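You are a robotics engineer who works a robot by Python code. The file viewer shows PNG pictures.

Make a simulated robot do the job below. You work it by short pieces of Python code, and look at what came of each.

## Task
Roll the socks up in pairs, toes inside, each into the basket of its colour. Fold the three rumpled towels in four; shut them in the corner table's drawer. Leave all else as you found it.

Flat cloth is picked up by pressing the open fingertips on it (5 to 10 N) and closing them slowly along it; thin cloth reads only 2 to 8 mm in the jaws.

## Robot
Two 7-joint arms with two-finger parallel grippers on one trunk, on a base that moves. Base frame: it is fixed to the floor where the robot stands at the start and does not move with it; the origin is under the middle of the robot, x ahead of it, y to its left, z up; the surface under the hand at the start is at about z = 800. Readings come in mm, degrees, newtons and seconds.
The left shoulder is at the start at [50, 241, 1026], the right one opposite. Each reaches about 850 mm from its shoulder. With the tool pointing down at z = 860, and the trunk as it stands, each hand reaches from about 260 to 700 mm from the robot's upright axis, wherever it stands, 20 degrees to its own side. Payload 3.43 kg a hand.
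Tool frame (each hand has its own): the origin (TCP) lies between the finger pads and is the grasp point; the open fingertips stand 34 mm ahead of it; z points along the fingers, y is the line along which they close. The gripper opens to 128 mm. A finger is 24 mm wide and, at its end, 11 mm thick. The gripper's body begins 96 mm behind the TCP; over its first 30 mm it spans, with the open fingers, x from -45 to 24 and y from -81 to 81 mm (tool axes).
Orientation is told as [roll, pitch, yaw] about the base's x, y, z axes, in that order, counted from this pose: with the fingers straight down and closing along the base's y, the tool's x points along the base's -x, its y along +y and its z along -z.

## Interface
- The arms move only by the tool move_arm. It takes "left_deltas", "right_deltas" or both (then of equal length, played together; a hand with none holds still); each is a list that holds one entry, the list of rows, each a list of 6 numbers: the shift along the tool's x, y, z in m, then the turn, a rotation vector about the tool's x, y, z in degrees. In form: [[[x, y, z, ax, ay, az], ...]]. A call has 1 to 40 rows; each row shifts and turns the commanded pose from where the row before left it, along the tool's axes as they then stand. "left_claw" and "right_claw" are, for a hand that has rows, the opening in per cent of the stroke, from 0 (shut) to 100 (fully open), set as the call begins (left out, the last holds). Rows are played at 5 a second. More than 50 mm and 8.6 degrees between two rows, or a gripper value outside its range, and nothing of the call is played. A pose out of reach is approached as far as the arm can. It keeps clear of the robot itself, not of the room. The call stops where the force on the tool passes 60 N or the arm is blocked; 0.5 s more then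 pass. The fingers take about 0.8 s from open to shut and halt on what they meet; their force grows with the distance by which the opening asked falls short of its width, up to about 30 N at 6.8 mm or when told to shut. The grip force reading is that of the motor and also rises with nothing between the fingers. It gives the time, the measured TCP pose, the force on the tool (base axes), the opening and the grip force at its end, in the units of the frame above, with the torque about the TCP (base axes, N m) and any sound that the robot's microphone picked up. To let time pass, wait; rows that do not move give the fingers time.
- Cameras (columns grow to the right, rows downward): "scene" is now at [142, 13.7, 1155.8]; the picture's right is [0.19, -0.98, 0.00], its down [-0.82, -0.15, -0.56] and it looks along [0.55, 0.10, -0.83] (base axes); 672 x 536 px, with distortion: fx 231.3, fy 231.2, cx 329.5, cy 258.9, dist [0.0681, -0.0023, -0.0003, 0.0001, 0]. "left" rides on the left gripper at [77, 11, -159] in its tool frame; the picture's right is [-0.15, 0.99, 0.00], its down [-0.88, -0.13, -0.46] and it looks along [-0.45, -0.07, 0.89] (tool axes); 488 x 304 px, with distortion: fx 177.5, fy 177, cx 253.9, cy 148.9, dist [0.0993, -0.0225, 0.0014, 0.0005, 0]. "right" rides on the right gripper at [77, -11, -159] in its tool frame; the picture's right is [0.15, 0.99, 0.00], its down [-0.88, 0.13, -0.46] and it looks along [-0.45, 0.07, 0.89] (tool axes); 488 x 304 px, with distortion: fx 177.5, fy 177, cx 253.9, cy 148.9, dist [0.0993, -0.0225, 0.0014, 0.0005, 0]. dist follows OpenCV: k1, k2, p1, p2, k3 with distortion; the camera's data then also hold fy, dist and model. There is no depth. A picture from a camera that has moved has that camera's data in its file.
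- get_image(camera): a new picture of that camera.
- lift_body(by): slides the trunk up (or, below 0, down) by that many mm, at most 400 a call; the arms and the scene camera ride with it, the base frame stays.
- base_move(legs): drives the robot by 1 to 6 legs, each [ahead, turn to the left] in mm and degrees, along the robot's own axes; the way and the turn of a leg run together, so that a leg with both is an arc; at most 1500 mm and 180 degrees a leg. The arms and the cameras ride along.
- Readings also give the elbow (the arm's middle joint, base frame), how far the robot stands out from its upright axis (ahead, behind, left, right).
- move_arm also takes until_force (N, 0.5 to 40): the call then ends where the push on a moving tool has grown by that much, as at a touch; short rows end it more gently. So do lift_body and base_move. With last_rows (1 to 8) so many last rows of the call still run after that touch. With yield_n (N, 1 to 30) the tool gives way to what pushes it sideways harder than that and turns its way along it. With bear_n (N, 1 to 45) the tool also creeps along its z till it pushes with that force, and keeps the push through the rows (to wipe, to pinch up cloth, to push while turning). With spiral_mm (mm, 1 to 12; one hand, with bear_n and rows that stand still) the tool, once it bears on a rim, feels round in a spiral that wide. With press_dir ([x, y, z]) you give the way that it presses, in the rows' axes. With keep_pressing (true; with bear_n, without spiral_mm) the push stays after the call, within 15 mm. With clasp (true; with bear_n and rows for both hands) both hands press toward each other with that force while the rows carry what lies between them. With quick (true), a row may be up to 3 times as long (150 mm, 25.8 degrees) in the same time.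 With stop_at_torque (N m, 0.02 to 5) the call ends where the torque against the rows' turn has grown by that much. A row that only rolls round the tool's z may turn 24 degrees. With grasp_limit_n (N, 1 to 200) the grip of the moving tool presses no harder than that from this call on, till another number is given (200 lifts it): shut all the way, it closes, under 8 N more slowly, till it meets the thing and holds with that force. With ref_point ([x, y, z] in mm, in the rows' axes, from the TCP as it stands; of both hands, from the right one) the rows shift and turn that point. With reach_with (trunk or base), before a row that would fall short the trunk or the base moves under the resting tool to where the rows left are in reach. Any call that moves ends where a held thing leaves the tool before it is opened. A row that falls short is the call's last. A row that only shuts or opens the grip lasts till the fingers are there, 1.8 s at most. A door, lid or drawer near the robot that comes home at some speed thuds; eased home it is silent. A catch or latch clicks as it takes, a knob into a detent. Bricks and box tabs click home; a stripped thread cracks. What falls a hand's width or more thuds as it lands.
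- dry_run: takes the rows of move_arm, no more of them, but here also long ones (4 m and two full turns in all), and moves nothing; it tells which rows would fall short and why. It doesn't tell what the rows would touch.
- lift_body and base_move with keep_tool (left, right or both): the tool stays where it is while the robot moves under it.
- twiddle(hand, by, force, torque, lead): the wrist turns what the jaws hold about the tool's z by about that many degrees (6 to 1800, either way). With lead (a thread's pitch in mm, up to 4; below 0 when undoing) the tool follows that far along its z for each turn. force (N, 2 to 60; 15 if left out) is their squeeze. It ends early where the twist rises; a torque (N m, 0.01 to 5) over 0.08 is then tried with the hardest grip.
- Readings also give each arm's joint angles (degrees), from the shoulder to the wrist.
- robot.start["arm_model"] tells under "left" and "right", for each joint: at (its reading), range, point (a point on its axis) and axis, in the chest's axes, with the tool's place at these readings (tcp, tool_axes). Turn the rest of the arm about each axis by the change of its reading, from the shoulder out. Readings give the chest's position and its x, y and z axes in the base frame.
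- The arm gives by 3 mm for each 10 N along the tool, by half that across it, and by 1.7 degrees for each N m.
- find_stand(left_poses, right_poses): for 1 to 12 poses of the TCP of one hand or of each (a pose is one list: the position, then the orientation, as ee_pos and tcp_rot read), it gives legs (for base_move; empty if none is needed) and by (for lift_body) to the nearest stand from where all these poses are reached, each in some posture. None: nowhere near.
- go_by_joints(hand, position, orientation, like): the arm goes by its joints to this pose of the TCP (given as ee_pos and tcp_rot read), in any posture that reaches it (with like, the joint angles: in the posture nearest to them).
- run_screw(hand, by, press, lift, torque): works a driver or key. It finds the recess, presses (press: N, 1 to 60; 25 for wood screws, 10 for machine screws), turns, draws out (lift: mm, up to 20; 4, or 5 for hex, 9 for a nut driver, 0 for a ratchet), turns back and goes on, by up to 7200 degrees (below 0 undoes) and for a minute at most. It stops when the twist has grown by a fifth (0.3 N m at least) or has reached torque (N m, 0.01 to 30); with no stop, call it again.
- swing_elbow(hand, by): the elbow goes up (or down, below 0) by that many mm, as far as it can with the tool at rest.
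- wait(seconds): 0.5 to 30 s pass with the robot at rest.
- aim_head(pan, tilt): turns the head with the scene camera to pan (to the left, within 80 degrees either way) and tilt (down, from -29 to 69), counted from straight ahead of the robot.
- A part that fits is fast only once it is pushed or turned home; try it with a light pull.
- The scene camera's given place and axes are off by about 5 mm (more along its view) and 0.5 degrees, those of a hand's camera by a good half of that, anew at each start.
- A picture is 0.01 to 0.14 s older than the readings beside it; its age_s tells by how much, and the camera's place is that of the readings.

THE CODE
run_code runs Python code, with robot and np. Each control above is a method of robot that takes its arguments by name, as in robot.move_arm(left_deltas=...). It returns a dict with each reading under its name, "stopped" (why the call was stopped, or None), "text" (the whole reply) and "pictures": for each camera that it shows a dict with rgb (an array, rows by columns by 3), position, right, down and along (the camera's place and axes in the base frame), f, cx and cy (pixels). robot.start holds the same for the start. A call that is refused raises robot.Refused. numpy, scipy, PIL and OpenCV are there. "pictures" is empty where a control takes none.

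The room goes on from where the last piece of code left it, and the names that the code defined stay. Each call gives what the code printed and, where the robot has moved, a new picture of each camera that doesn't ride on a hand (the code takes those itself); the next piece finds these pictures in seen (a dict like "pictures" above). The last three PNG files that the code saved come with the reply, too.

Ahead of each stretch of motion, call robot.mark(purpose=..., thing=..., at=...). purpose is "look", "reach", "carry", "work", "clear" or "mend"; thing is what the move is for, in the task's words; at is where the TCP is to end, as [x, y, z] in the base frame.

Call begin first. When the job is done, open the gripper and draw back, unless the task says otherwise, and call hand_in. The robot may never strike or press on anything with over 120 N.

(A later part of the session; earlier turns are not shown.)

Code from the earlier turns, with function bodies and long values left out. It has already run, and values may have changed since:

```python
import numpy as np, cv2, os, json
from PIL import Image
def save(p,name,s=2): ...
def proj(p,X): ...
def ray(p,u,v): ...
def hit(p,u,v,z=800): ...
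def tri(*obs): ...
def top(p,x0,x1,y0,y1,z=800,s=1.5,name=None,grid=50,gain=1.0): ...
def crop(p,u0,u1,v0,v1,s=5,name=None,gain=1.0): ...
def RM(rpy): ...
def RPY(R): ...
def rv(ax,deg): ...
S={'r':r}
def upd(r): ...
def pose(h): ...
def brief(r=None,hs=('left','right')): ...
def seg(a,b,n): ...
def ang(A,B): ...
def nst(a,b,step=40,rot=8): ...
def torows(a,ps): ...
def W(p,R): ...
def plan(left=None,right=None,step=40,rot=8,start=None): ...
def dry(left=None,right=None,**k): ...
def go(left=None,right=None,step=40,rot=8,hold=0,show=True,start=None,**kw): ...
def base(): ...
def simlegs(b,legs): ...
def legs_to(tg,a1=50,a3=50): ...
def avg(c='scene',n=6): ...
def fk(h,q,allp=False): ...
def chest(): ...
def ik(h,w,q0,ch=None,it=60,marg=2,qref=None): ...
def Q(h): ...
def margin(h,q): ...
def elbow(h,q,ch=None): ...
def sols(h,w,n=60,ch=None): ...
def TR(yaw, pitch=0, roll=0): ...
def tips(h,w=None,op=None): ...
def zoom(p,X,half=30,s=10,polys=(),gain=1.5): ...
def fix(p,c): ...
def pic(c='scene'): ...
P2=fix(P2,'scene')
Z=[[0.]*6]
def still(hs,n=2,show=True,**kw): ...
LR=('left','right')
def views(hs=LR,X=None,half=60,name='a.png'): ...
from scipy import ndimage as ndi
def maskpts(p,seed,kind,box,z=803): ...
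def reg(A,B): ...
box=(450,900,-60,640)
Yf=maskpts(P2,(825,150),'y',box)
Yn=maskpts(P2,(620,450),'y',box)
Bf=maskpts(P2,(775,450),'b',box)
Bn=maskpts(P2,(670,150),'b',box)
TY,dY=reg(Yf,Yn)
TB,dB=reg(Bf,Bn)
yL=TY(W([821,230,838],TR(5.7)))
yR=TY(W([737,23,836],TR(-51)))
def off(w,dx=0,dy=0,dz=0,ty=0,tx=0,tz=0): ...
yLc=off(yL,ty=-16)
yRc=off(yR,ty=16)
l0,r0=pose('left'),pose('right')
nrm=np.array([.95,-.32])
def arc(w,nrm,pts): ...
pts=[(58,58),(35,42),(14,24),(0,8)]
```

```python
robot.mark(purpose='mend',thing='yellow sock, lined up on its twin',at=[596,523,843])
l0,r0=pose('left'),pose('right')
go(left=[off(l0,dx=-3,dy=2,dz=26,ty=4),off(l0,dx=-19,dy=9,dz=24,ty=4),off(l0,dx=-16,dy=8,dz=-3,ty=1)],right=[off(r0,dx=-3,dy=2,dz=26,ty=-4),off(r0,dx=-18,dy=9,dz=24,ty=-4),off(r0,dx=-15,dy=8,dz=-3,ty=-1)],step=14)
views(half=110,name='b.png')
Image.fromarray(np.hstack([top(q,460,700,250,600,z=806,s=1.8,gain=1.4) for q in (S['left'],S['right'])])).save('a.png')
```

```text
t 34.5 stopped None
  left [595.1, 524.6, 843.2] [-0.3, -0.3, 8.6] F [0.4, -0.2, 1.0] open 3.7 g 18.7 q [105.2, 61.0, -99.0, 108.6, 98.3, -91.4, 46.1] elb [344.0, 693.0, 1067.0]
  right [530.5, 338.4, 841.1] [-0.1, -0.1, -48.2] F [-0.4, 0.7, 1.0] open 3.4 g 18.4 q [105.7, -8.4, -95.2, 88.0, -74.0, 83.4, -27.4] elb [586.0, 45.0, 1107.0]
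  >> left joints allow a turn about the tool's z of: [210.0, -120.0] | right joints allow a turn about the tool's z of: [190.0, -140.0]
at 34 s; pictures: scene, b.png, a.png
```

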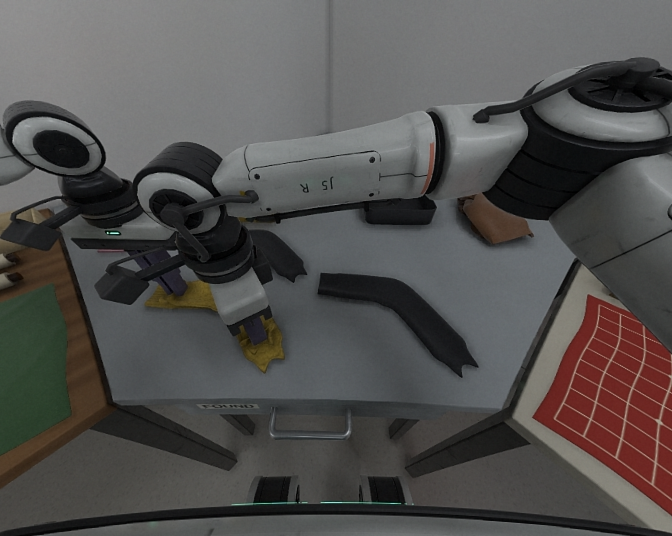

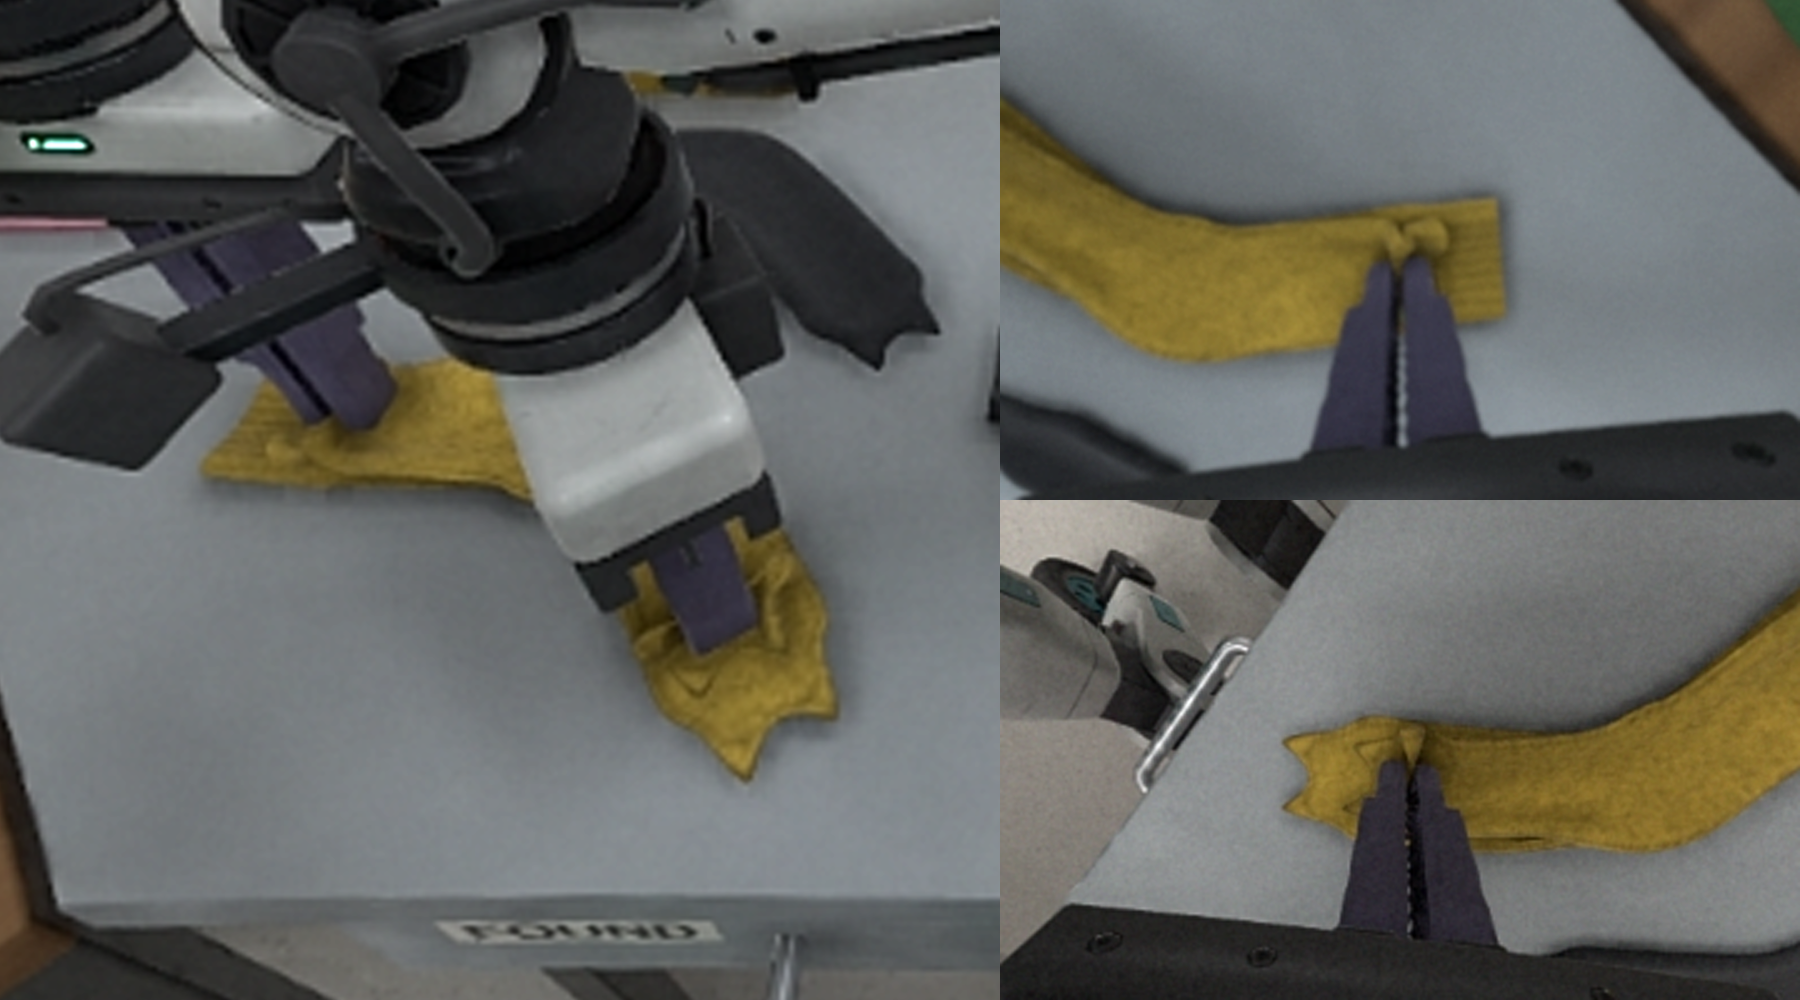

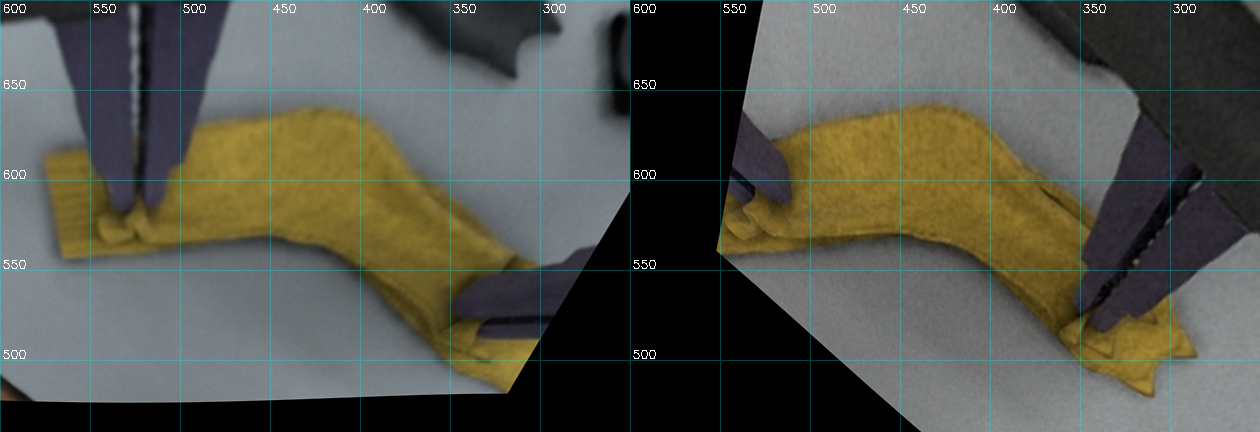

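```python
robot.mark(purpose='clear',thing='yellow sock',at=[594,540,870])
l0,r0=pose('left'),pose('right')
go(left=[off(l0,dz=-2,ty=8),off(l0,dz=-2,ty=17),off(l0,dz=0,ty=18)],right=[off(r0,dz=-1,ty=-8),off(r0,dz=-1,ty=-17),off(r0,dz=1,ty=-18)],left_claw=28,right_claw=28,step=14,show=False)
# far black sock: ends from the earlier picture
top(P2,630,830,270,610,z=803,s=3,name='c.png',gain=2.0,grid=25)
bL=W([757,552,837],TR(15));bR=W([693,326,836],TR(-42))
robot.mark(purpose='reach',thing='far black sock',at=bL[0].tolist())
l0,r0=pose('left'),pose('right')
go(left=[off(l0,dz=30),off(bL,dz=40,dx=-50),off(bL,dz=28)],right=[off(r0,dz=30),off(bR,dz=40,dx=-50),off(bR,dz=28)],step=[20,45,30])
views(half=130,name='b.png')
Image.fromarray(np.hstack([top(q,560,830,250,620,z=803,s=1.8,gain=1.6) for q in (S['left'],S['right'])])).save('a.png')
```

```text
t 37.5 stopped None
  left [757.2, 551.9, 864.0] [0.3, 0.5, 15.1] F [-2.1, -0.5, 0.9] open 35.6 g 0.1 q [102.1, 32.9, -99.3, 56.6, 99.9, -93.9, 28.6] elb [464.0, 602.0, 1079.0]
  right [692.2, 325.8, 864.0] [-0.1, -0.1, -42.1] F [-0.2, 1.1, 0.4] open 35.6 g 0.0 q [102.5, -7.9, -95.2, 57.0, -75.9, 91.1, -63.8] elb [591.0, 43.0, 1090.0]
  >> left joints allow a turn about the tool's z of: [200.0, -140.0] | right joints allow a turn about the tool's z of: [240.0, -100.0]
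at 37 s; pictures: scene, c.png, b.png, a.png
```

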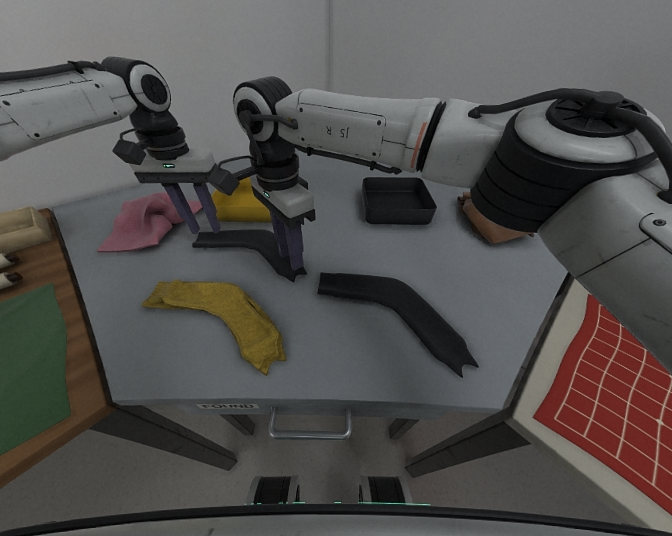

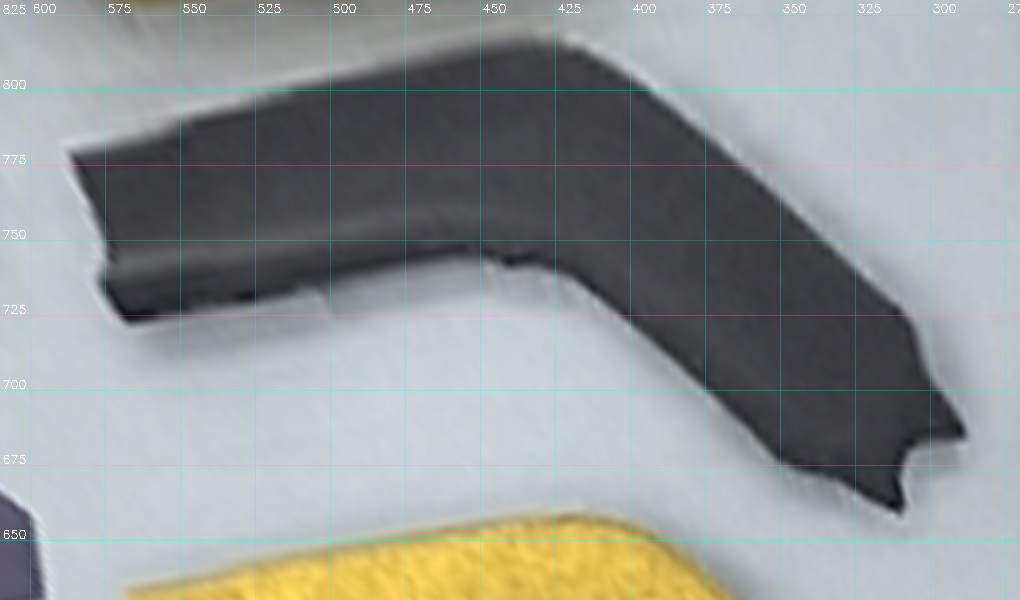

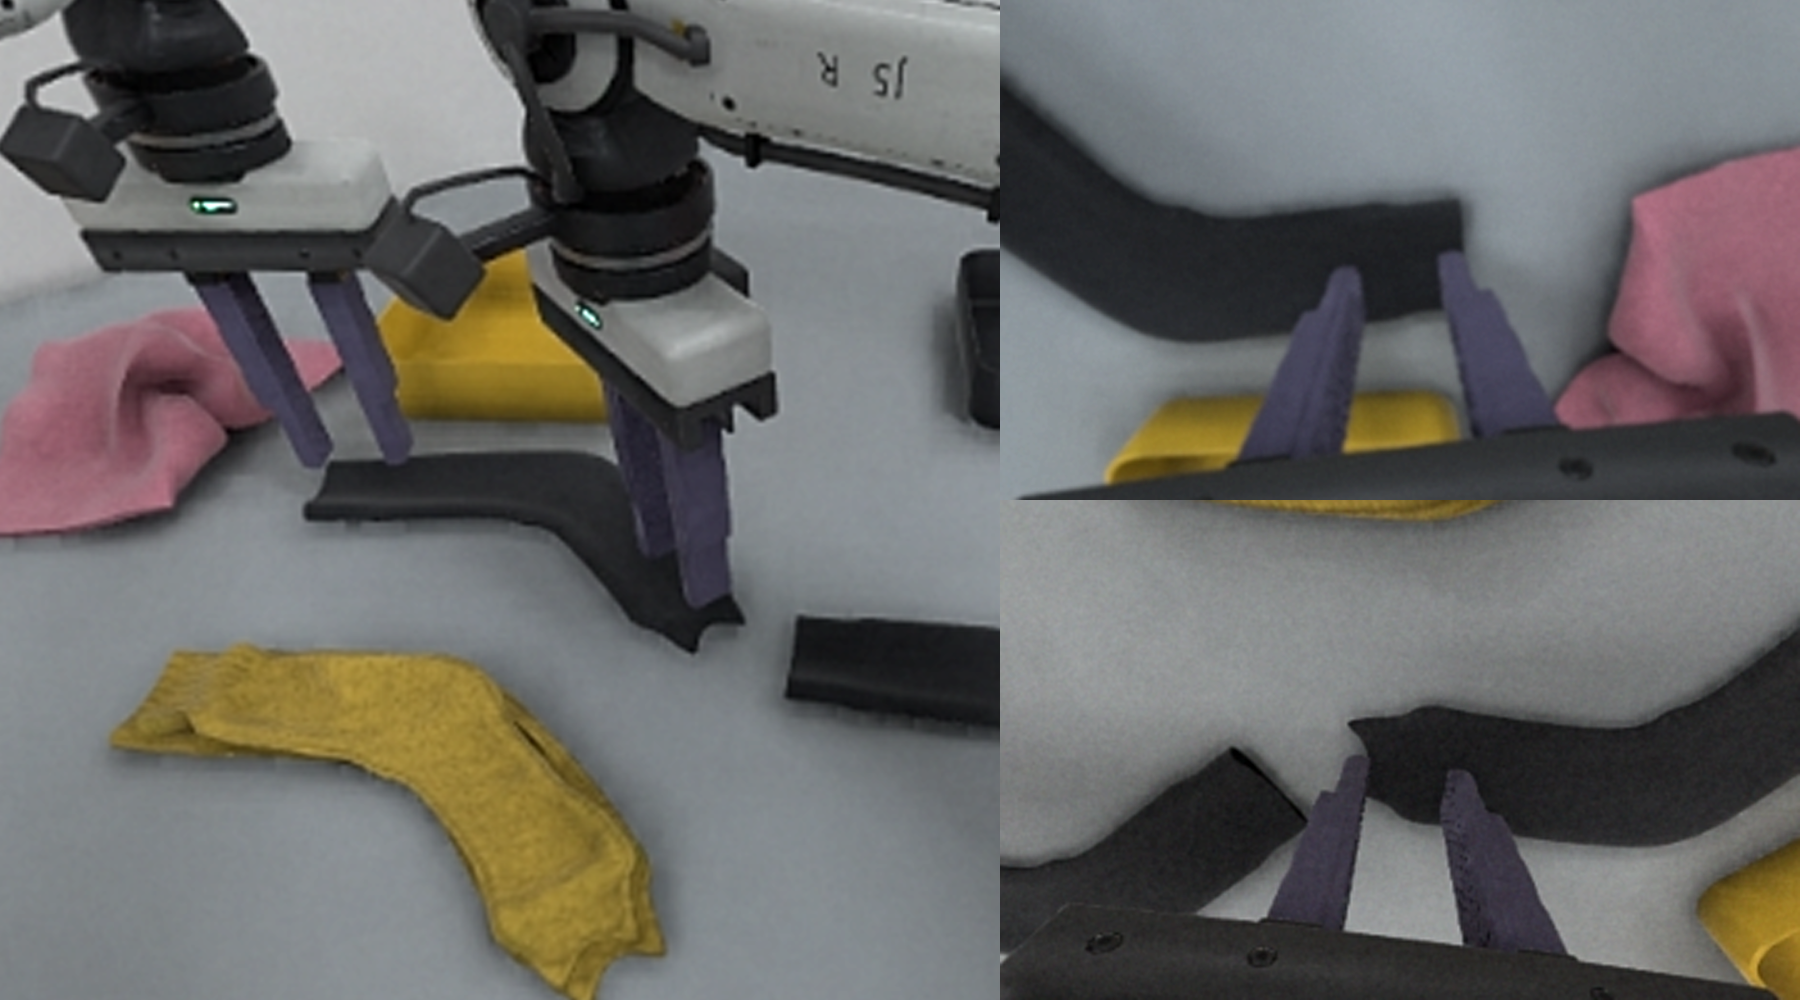

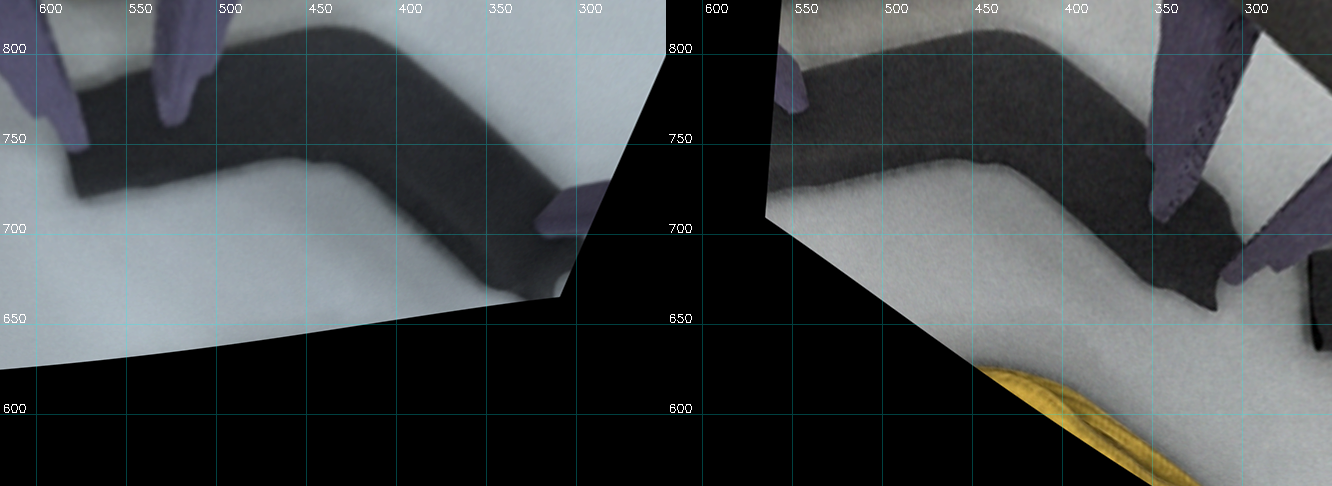

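```python
bL=W([757,552,837],TR(15));bR=W([697,330,836],TR(-42))
go(left=[off(bL,dz=5)],right=[off(bR,dz=6)],step=14,show=False)
r=still(LR,5,bear_n=7)
rowsL=[[0,-.003,0,0,0,0]]*4+Z*2; rowsR=[[0,.003,0,0,0,0]]*4+Z*2
r=upd(robot.move_arm(left_deltas=[rowsL],right_deltas=[rowsR],bear_n=7,left_claw=0,right_claw=0)); brief()
if min(r['left_opening'],r['right_opening'])>1.5:
    tL=off(TB(bL),ty=-16);tR=off(TB(bR),ty=16); print(tL[0],tR[0])
    d=(tL[0]-tR[0])[:2]; nrm=np.array([d[1],-d[0]])/np.linalg.norm(d)
    robot.mark(purpose='carry',thing='far black sock onto its twin',at=(tL[0]+[0,0,5]).round().tolist())
    l0,r0=pose('left'),pose('right')
    pts=[(44,82),(42,58),(25,42),(10,24),(0,7)]
    go(left=[off(l0,dx=-10,dz=32,ty=-3),off(l0,dx=-30,dy=-20,dz=80,ty=-4)]+arc(tL,nrm,pts),right=[off(r0,dx=-10,dz=32,ty=3),off(r0,dx=-30,dy=-20,dz=80,ty=4)]+arc(tR,nrm,pts),step=[20,28,40,14,14,14,14])
views(half=110,name='b.png')
Image.fromarray(np.hstack([top(q,500,740,-40,290,z=806,s=1.8,gain=2) for q in (P2,S['left'],S['right'])])).save('a.png')
```

```text
t 39.5 stopped None
  left [757.4, 551.6, 836.9] [-0.1, -0.4, 15.1] F [-0.4, 0.1, 6.7] open 35.6 g 0.4 q [99.3, 34.4, -99.1, 59.1, 98.5, -90.4, 29.6] elb [461.0, 608.0, 1065.0]
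  right [698.3, 329.7, 835.9] [0.4, 0.1, -42.0] F [-0.9, -0.5, 7.5] open 35.6 g 0.0 q [99.6, -8.6, -96.7, 55.7, -77.7, 88.3, -64.8] elb [593.0, 47.0, 1074.0]
  >> left joints allow a turn about the tool's z of: [200.0, -140.0] | right joints allow a turn about the tool's z of: [240.0, -100.0]
t 41.0 stopped None
  left [759.9, 539.3, 836.9] [0.1, -0.8, 14.9] F [-0.7, 0.2, 7.1] open 3.7 g 13.1 q [99.2, 33.5, -98.7, 60.1, 98.0, -90.1, 31.3] elb [465.0, 605.0, 1065.0]
  right [705.7, 338.8, 836.0] [0.7, 0.1, -42.1] F [-1.0, 1.0, 7.4] open 3.7 g 18.4 q [99.2, -11.1, -96.7, 50.8, -77.8, 88.5, -67.0] elb [588.0, 60.0, 1071.0]
  >> left joints allow a turn about the tool's z of: [200.0, -140.0] | right joints allow a turn about the tool's z of: [240.0, -100.0]
[668.69937547 217.77593148 837.        ] [579.51999243  36.68795088 836.        ]
t 45.5 stopped None
  left [669.0, 218.3, 842.5] [-0.3, 0.5, 4.0] F [-1.2, 0.1, 0.8] open 3.4 g 19.1 q [102.0, 7.9, -96.0, 82.6, 102.9, -87.2, 68.2] elb [523.0, 481.0, 1088.0]
  right [580.9, 36.5, 841.7] [-0.5, 0.2, -52.6] F [0.1, 1.2, 0.8] open 3.4 g 18.3 q [104.9, 51.5, -95.3, 129.0, -78.2, 89.4, -40.8] elb [546.0, -261.0, 1078.0]
  >> left joints allow a turn about the tool's z of: [240.0, -130.0] | right joints allow a turn about the tool's z of: [210.0, -130.0]
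at 45 s; pictures: scene, b.png, a.png
```

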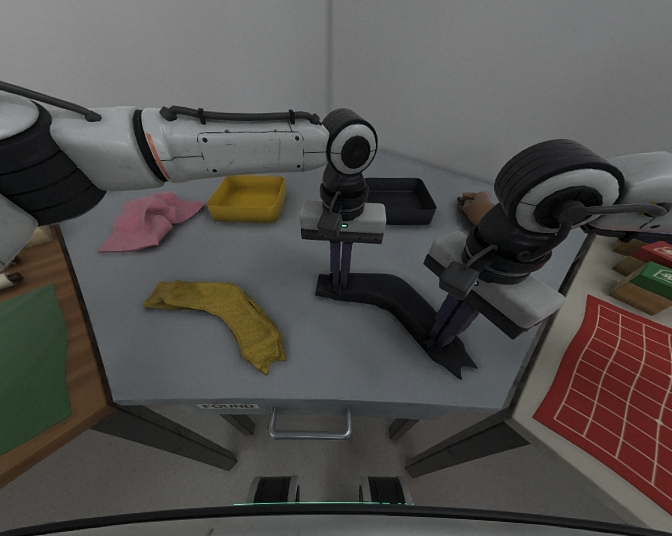

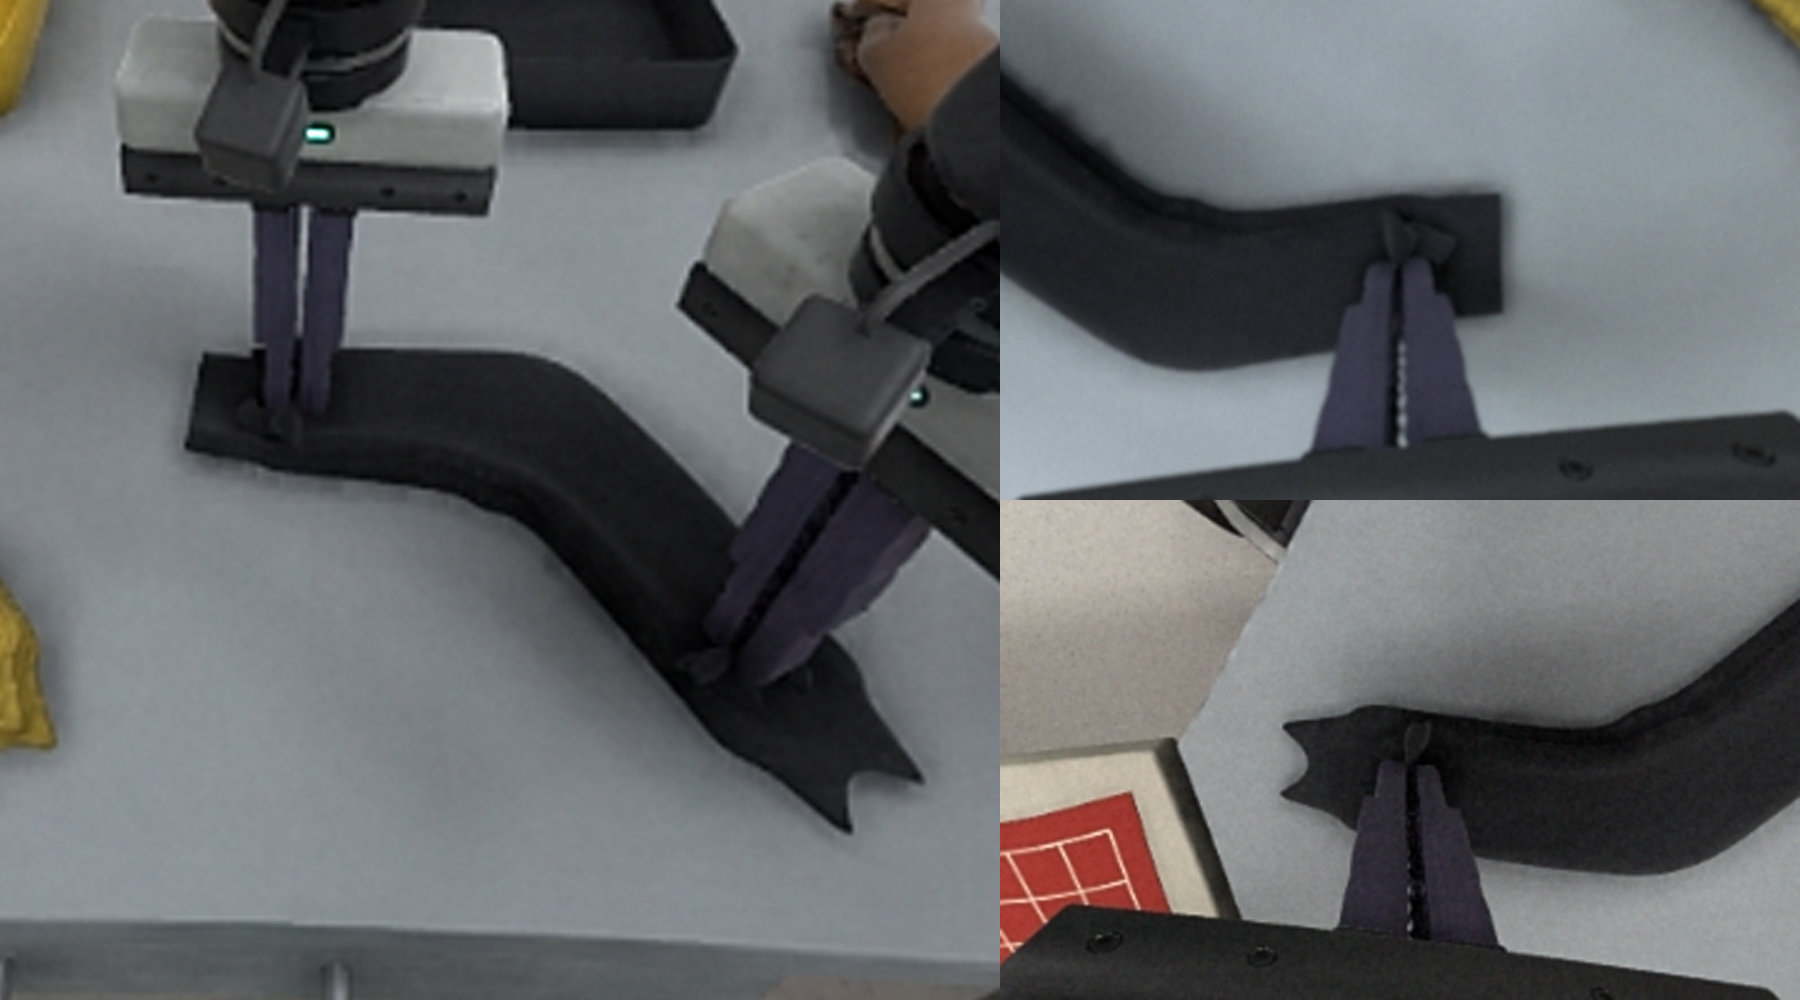

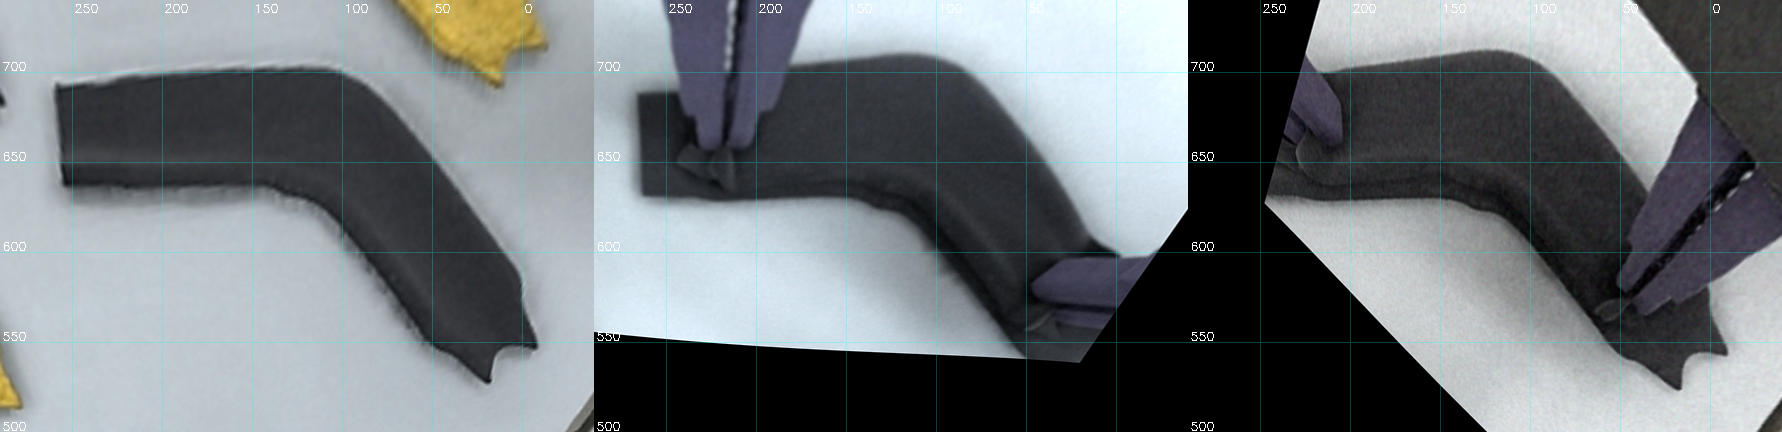

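```python
robot.mark(purpose='clear',thing='black sock',at=[664,238,880])
l0,r0=pose('left'),pose('right')
go(left=[off(l0,dz=-1,ty=8,tx=4),off(l0,dz=-2,ty=18,tx=5),off(l0,dz=0,ty=20,tx=5)],right=[off(r0,dz=-1,ty=-8,tx=3),off(r0,dz=-1,ty=-18,tx=4),off(r0,dz=1,ty=-20,tx=4)],left_claw=29,right_claw=29,step=14,show=False)
robot.mark(purpose='reach',thing='toes of the yellow socks',at=[505,315,840])
l0,r0=pose('left'),pose('right')
go(left=[off(l0,dz=30),W([600,300,885],TR(-18)),W([515,322,875],TR(-46))],right=[off(r0,dz=30),W([590,-50,900],TR(-35)),W([610,-110,920],TR(-20))],step=[20,45,40])
views(('left',),half=110,name='b.png',X=[580,250,805])
Image.fromarray(np.hstack([top(q,450,680,250,600,z=807,s=2.4,gain=1.5,grid=25) for q in (S['p'],S['left'])])).save('a.png')
```

```text
t 48.6 stopped None
  left [514.0, 322.1, 874.8] [0.3, -0.1, -45.9] F [0.1, 0.1, 0.8] open 37.5 g 0.2 q [106.0, 36.3, -88.1, 126.6, 106.8, -91.5, 35.1] elb [447.0, 615.0, 1098.0]
  right [609.1, -110.7, 920.6] [-0.1, -0.2, -20.2] F [0.0, 1.2, -0.5] open 37.5 g 0.0 q [111.0, 75.6, -86.1, 122.0, -72.3, 107.6, -100.8] elb [446.0, -344.0, 1061.0]
  >> left joints allow a turn about the tool's z of: [210.0, -140.0] | right joints allow a turn about the tool's z of: [270.0, -70.0]
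at 49 s; pictures: scene, b.png, a.png
```

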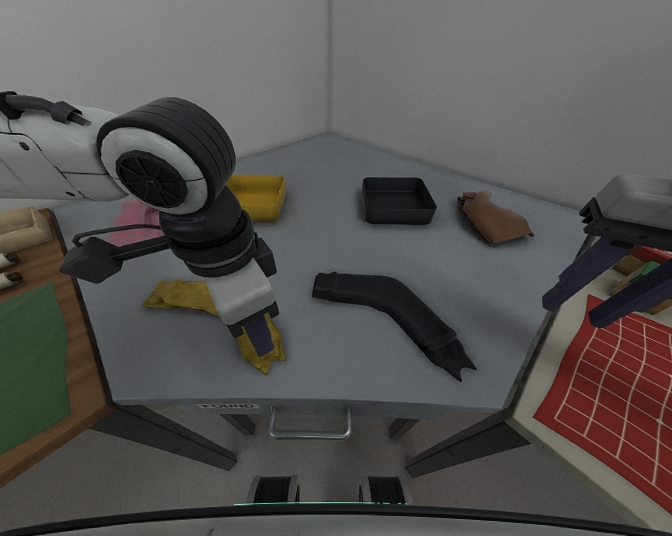

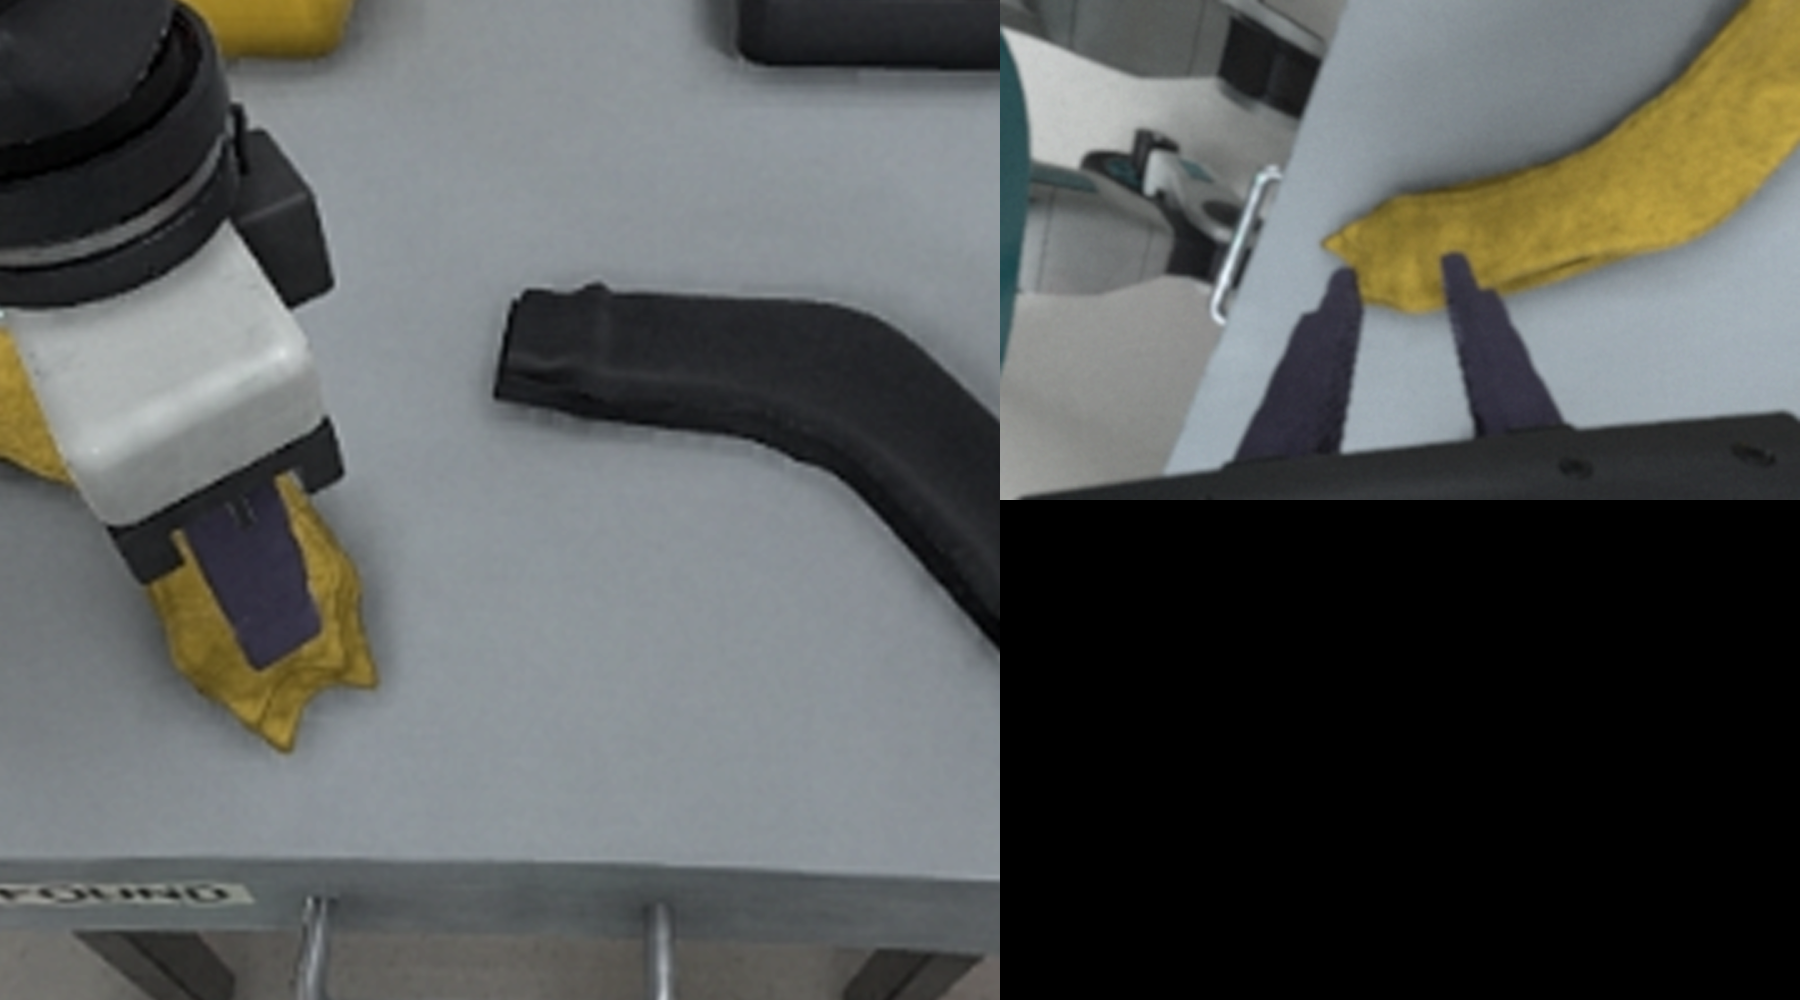

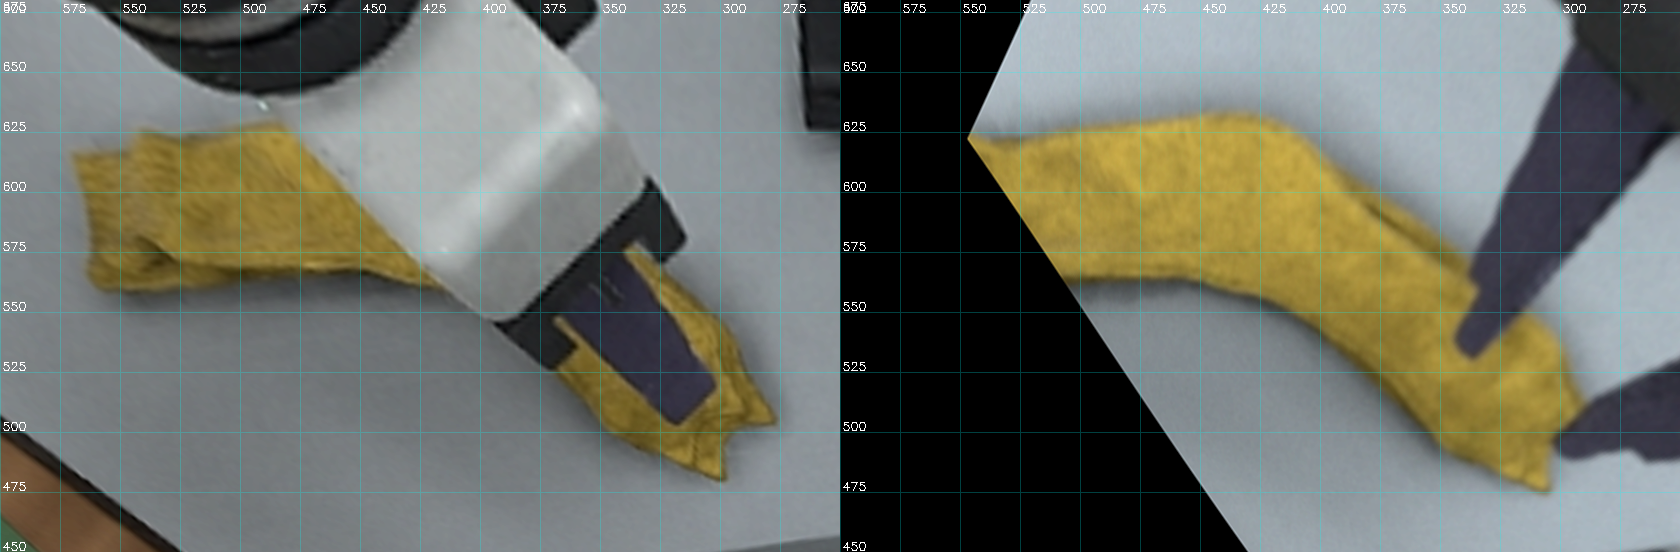

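```python
ZT=800.5
def dv(yaw): return np.array([-np.sin(np.radians(yaw)),np.cos(np.radians(yaw))])
def FW(o,yaw,s,h,th,lat=0):
    # fingertip middle at s along the rolling direction from o, h over the table, hand leaning forward by th
    R=TR(yaw,0,-th); d=dv(yaw); n=np.array([d[1],-d[0]])
    F=np.r_[np.array(o,float)+s*d+lat*n,ZT+h]; return (F-34*R[:,2],R)
def pc(mm): return float(np.clip(mm/128*100,0,100))
o=(498,299);yw=-41
ps=[FW(o,yw,15,8,-3),FW(o,yw,22,14,15),FW(o,yw,35,23,35),FW(o,yw,50,22,50)]
dry(left=ps)
robot.mark(purpose='reach',thing='toes of the yellow socks',at=FW(o,yw,15,2,-3)[0].round().tolist())
go(left=[FW(o,yw,15,7,-3)],left_claw=pc(31),step=18,show=False)
still(['left'],5,bear_n=7)
q=pic('left')
still(['left'],6,bear_n=7,left_claw=0)
q2=pic('left')
Image.fromarray(np.hstack([crop(x,194,314,80,160,7,gain=1.4) for x in(q,q2)])).save('a.png')
```

```text
every row is in reach
t 50.8 stopped None
  left [507.0, 308.8, 837.5] [2.9, 0.1, -41.1] F [-2.4, 0.7, 6.9] open 31.3 g 0.1 q [103.3, 32.1, -92.4, 129.4, 99.8, -88.7, 46.0] elb [465.0, 598.0, 1087.0]
  >> left joints allow a turn about the tool's z of: [220.0, -130.0]
t 53.6 stopped None
  left [507.3, 308.6, 838.0] [3.3, 0.0, -41.1] F [0.1, 0.1, 6.3] open 2.8 g 18.6 q [103.5, 31.9, -92.3, 129.6, 99.6, -88.9, 46.5] elb [466.0, 597.0, 1088.0]
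  >> left joints allow a turn about the tool's z of: [220.0, -130.0]
at 54 s; pictures: scene, a.png
```

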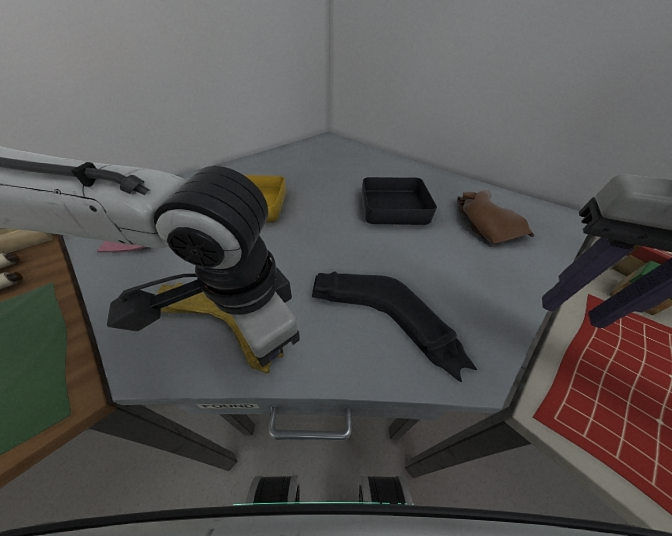

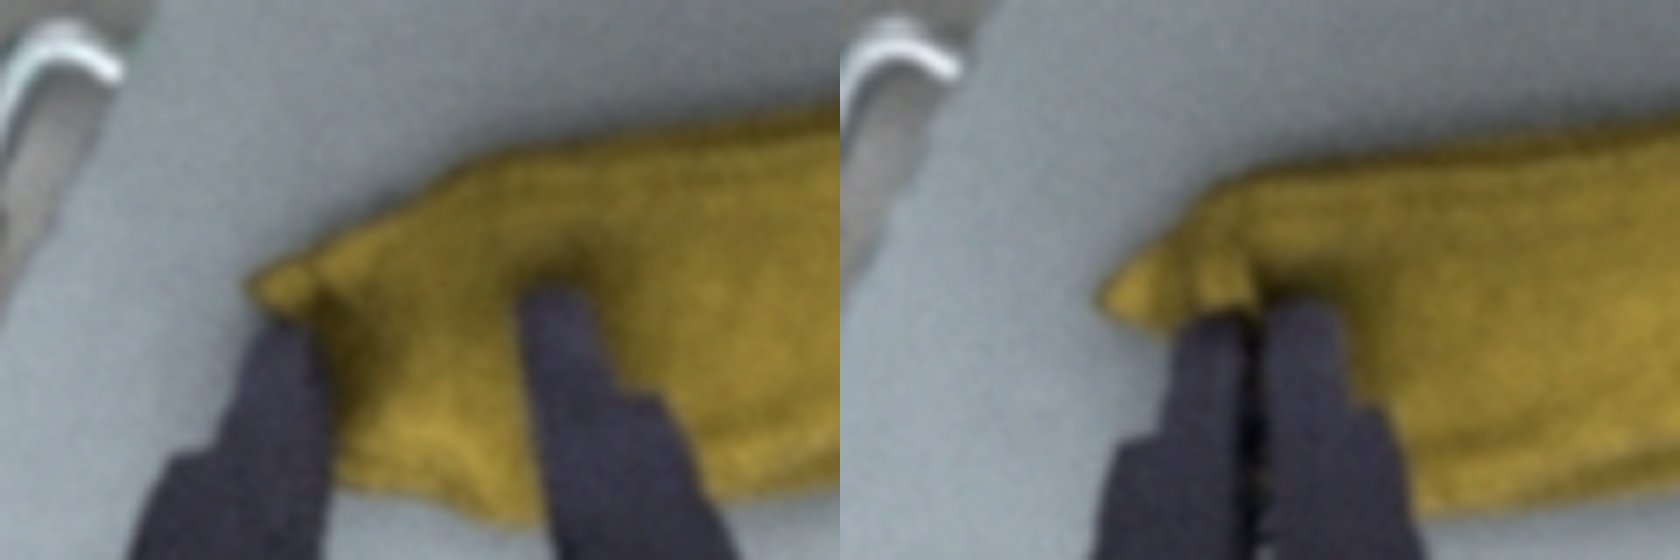

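```python
def vw(X,name='a.png',h='left',half=50):
    p=avg('scene',3);q=avg(h,3);S['p']=p;S[h]=q
    a=zoom(p,X,half,800//(2*half),gain=1.6); b=zoom(q,X,57,7,gain=1.4)
    n=min(len(a),len(b)); Image.fromarray(np.hstack([a[:n],b[:n]])).save(name)
robot.mark(purpose='work',thing='yellow socks: first turn of the roll',at=FW(o,yw,50,22,50)[0].round().tolist())
go(left=[FW(o,yw,22,17,12),FW(o,yw,33,26,30)],step=12)
vw([520,325,815])
```

```text
t 55.1 stopped None
  left [530.6, 337.0, 853.3] [-30.5, 0.0, -41.1] F [-0.2, 0.5, 1.5] open 2.5 g 17.6 q [90.7, 46.9, -85.0, 109.8, 122.1, -88.2, 13.2] elb [415.0, 655.0, 1029.0]
  >> left joints allow a turn about the tool's z of: [190.0, -190.0]
at 55 s; pictures: scene, a.png
```

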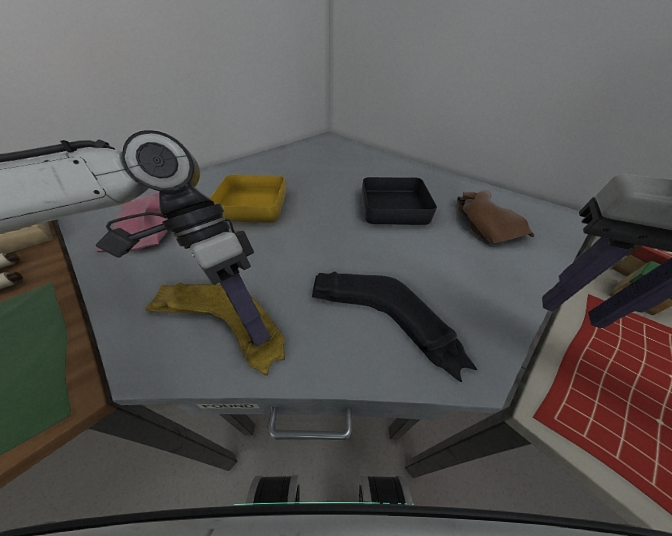

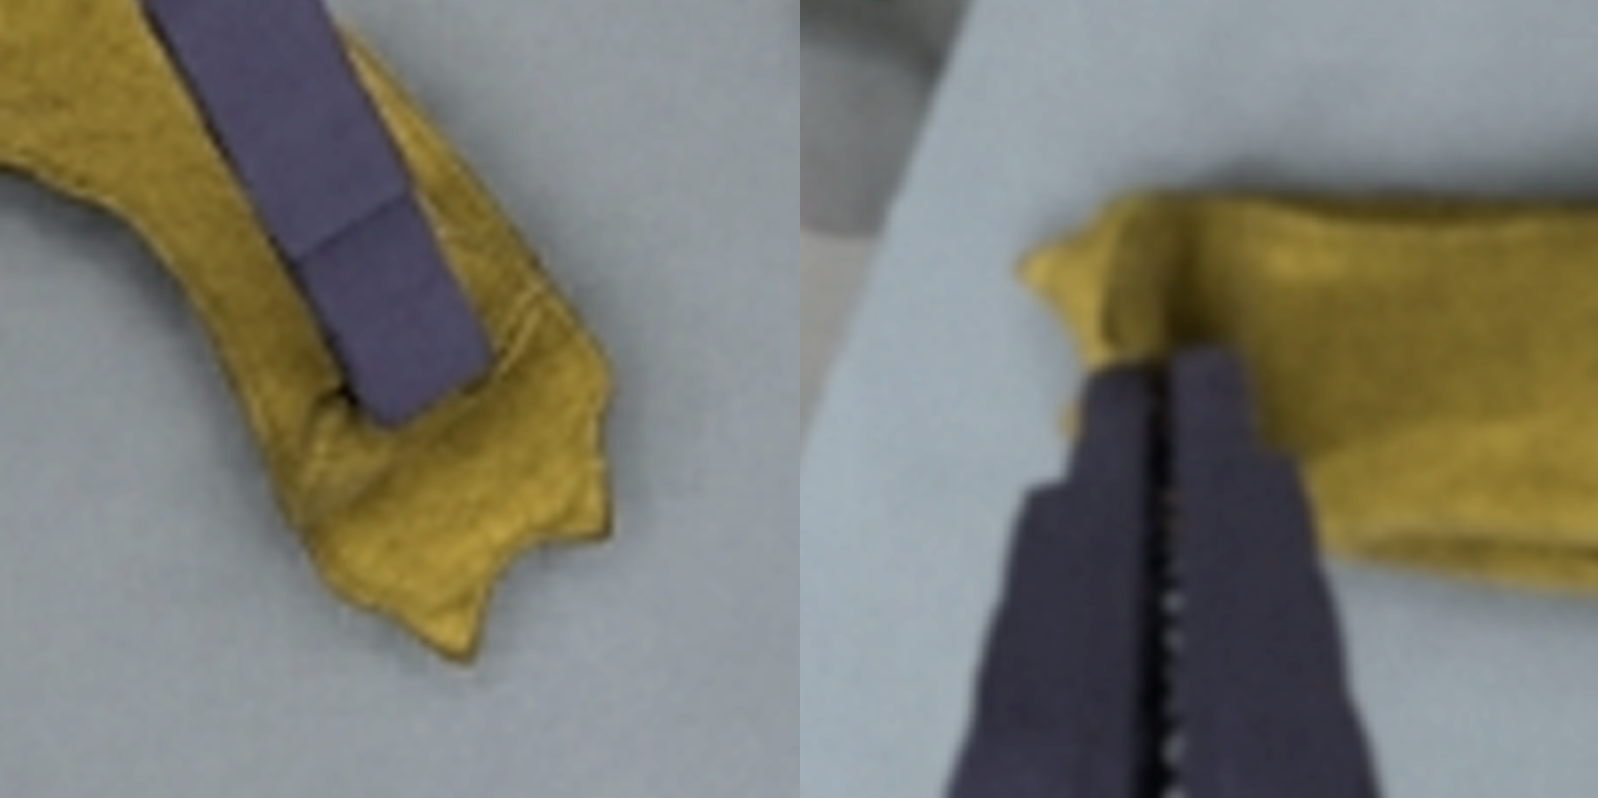

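```python
go(left=[FW(o,yw,44,24,42),FW(o,yw,52,21,48)],step=12,show=False)
q=pic('left')
go(left=[FW(o,yw,52,23,48),FW(o,yw,53,24,48),FW(o,yw,64,29,46),FW(o,yw,78,42,36),FW(o,yw,60,48,15)],left_claw=pc(18),step=14)
vw([520,325,815])
save(crop(q,194,314,80,160,7,gain=1.4),'b.png',1)
```

```text
t 58.4 stopped None
  left [543.8, 350.8, 881.0] [-14.8, 0.2, -41.0] F [0.2, 0.9, -0.1] open 17.7 g 0.0 q [100.4, 44.3, -86.3, 113.9, 115.3, -91.9, 21.0] elb [422.0, 646.0, 1069.0]
  >> left joints allow a turn about the tool's z of: [200.0, -180.0]
at 58 s; pictures: scene, a.png, b.png
```

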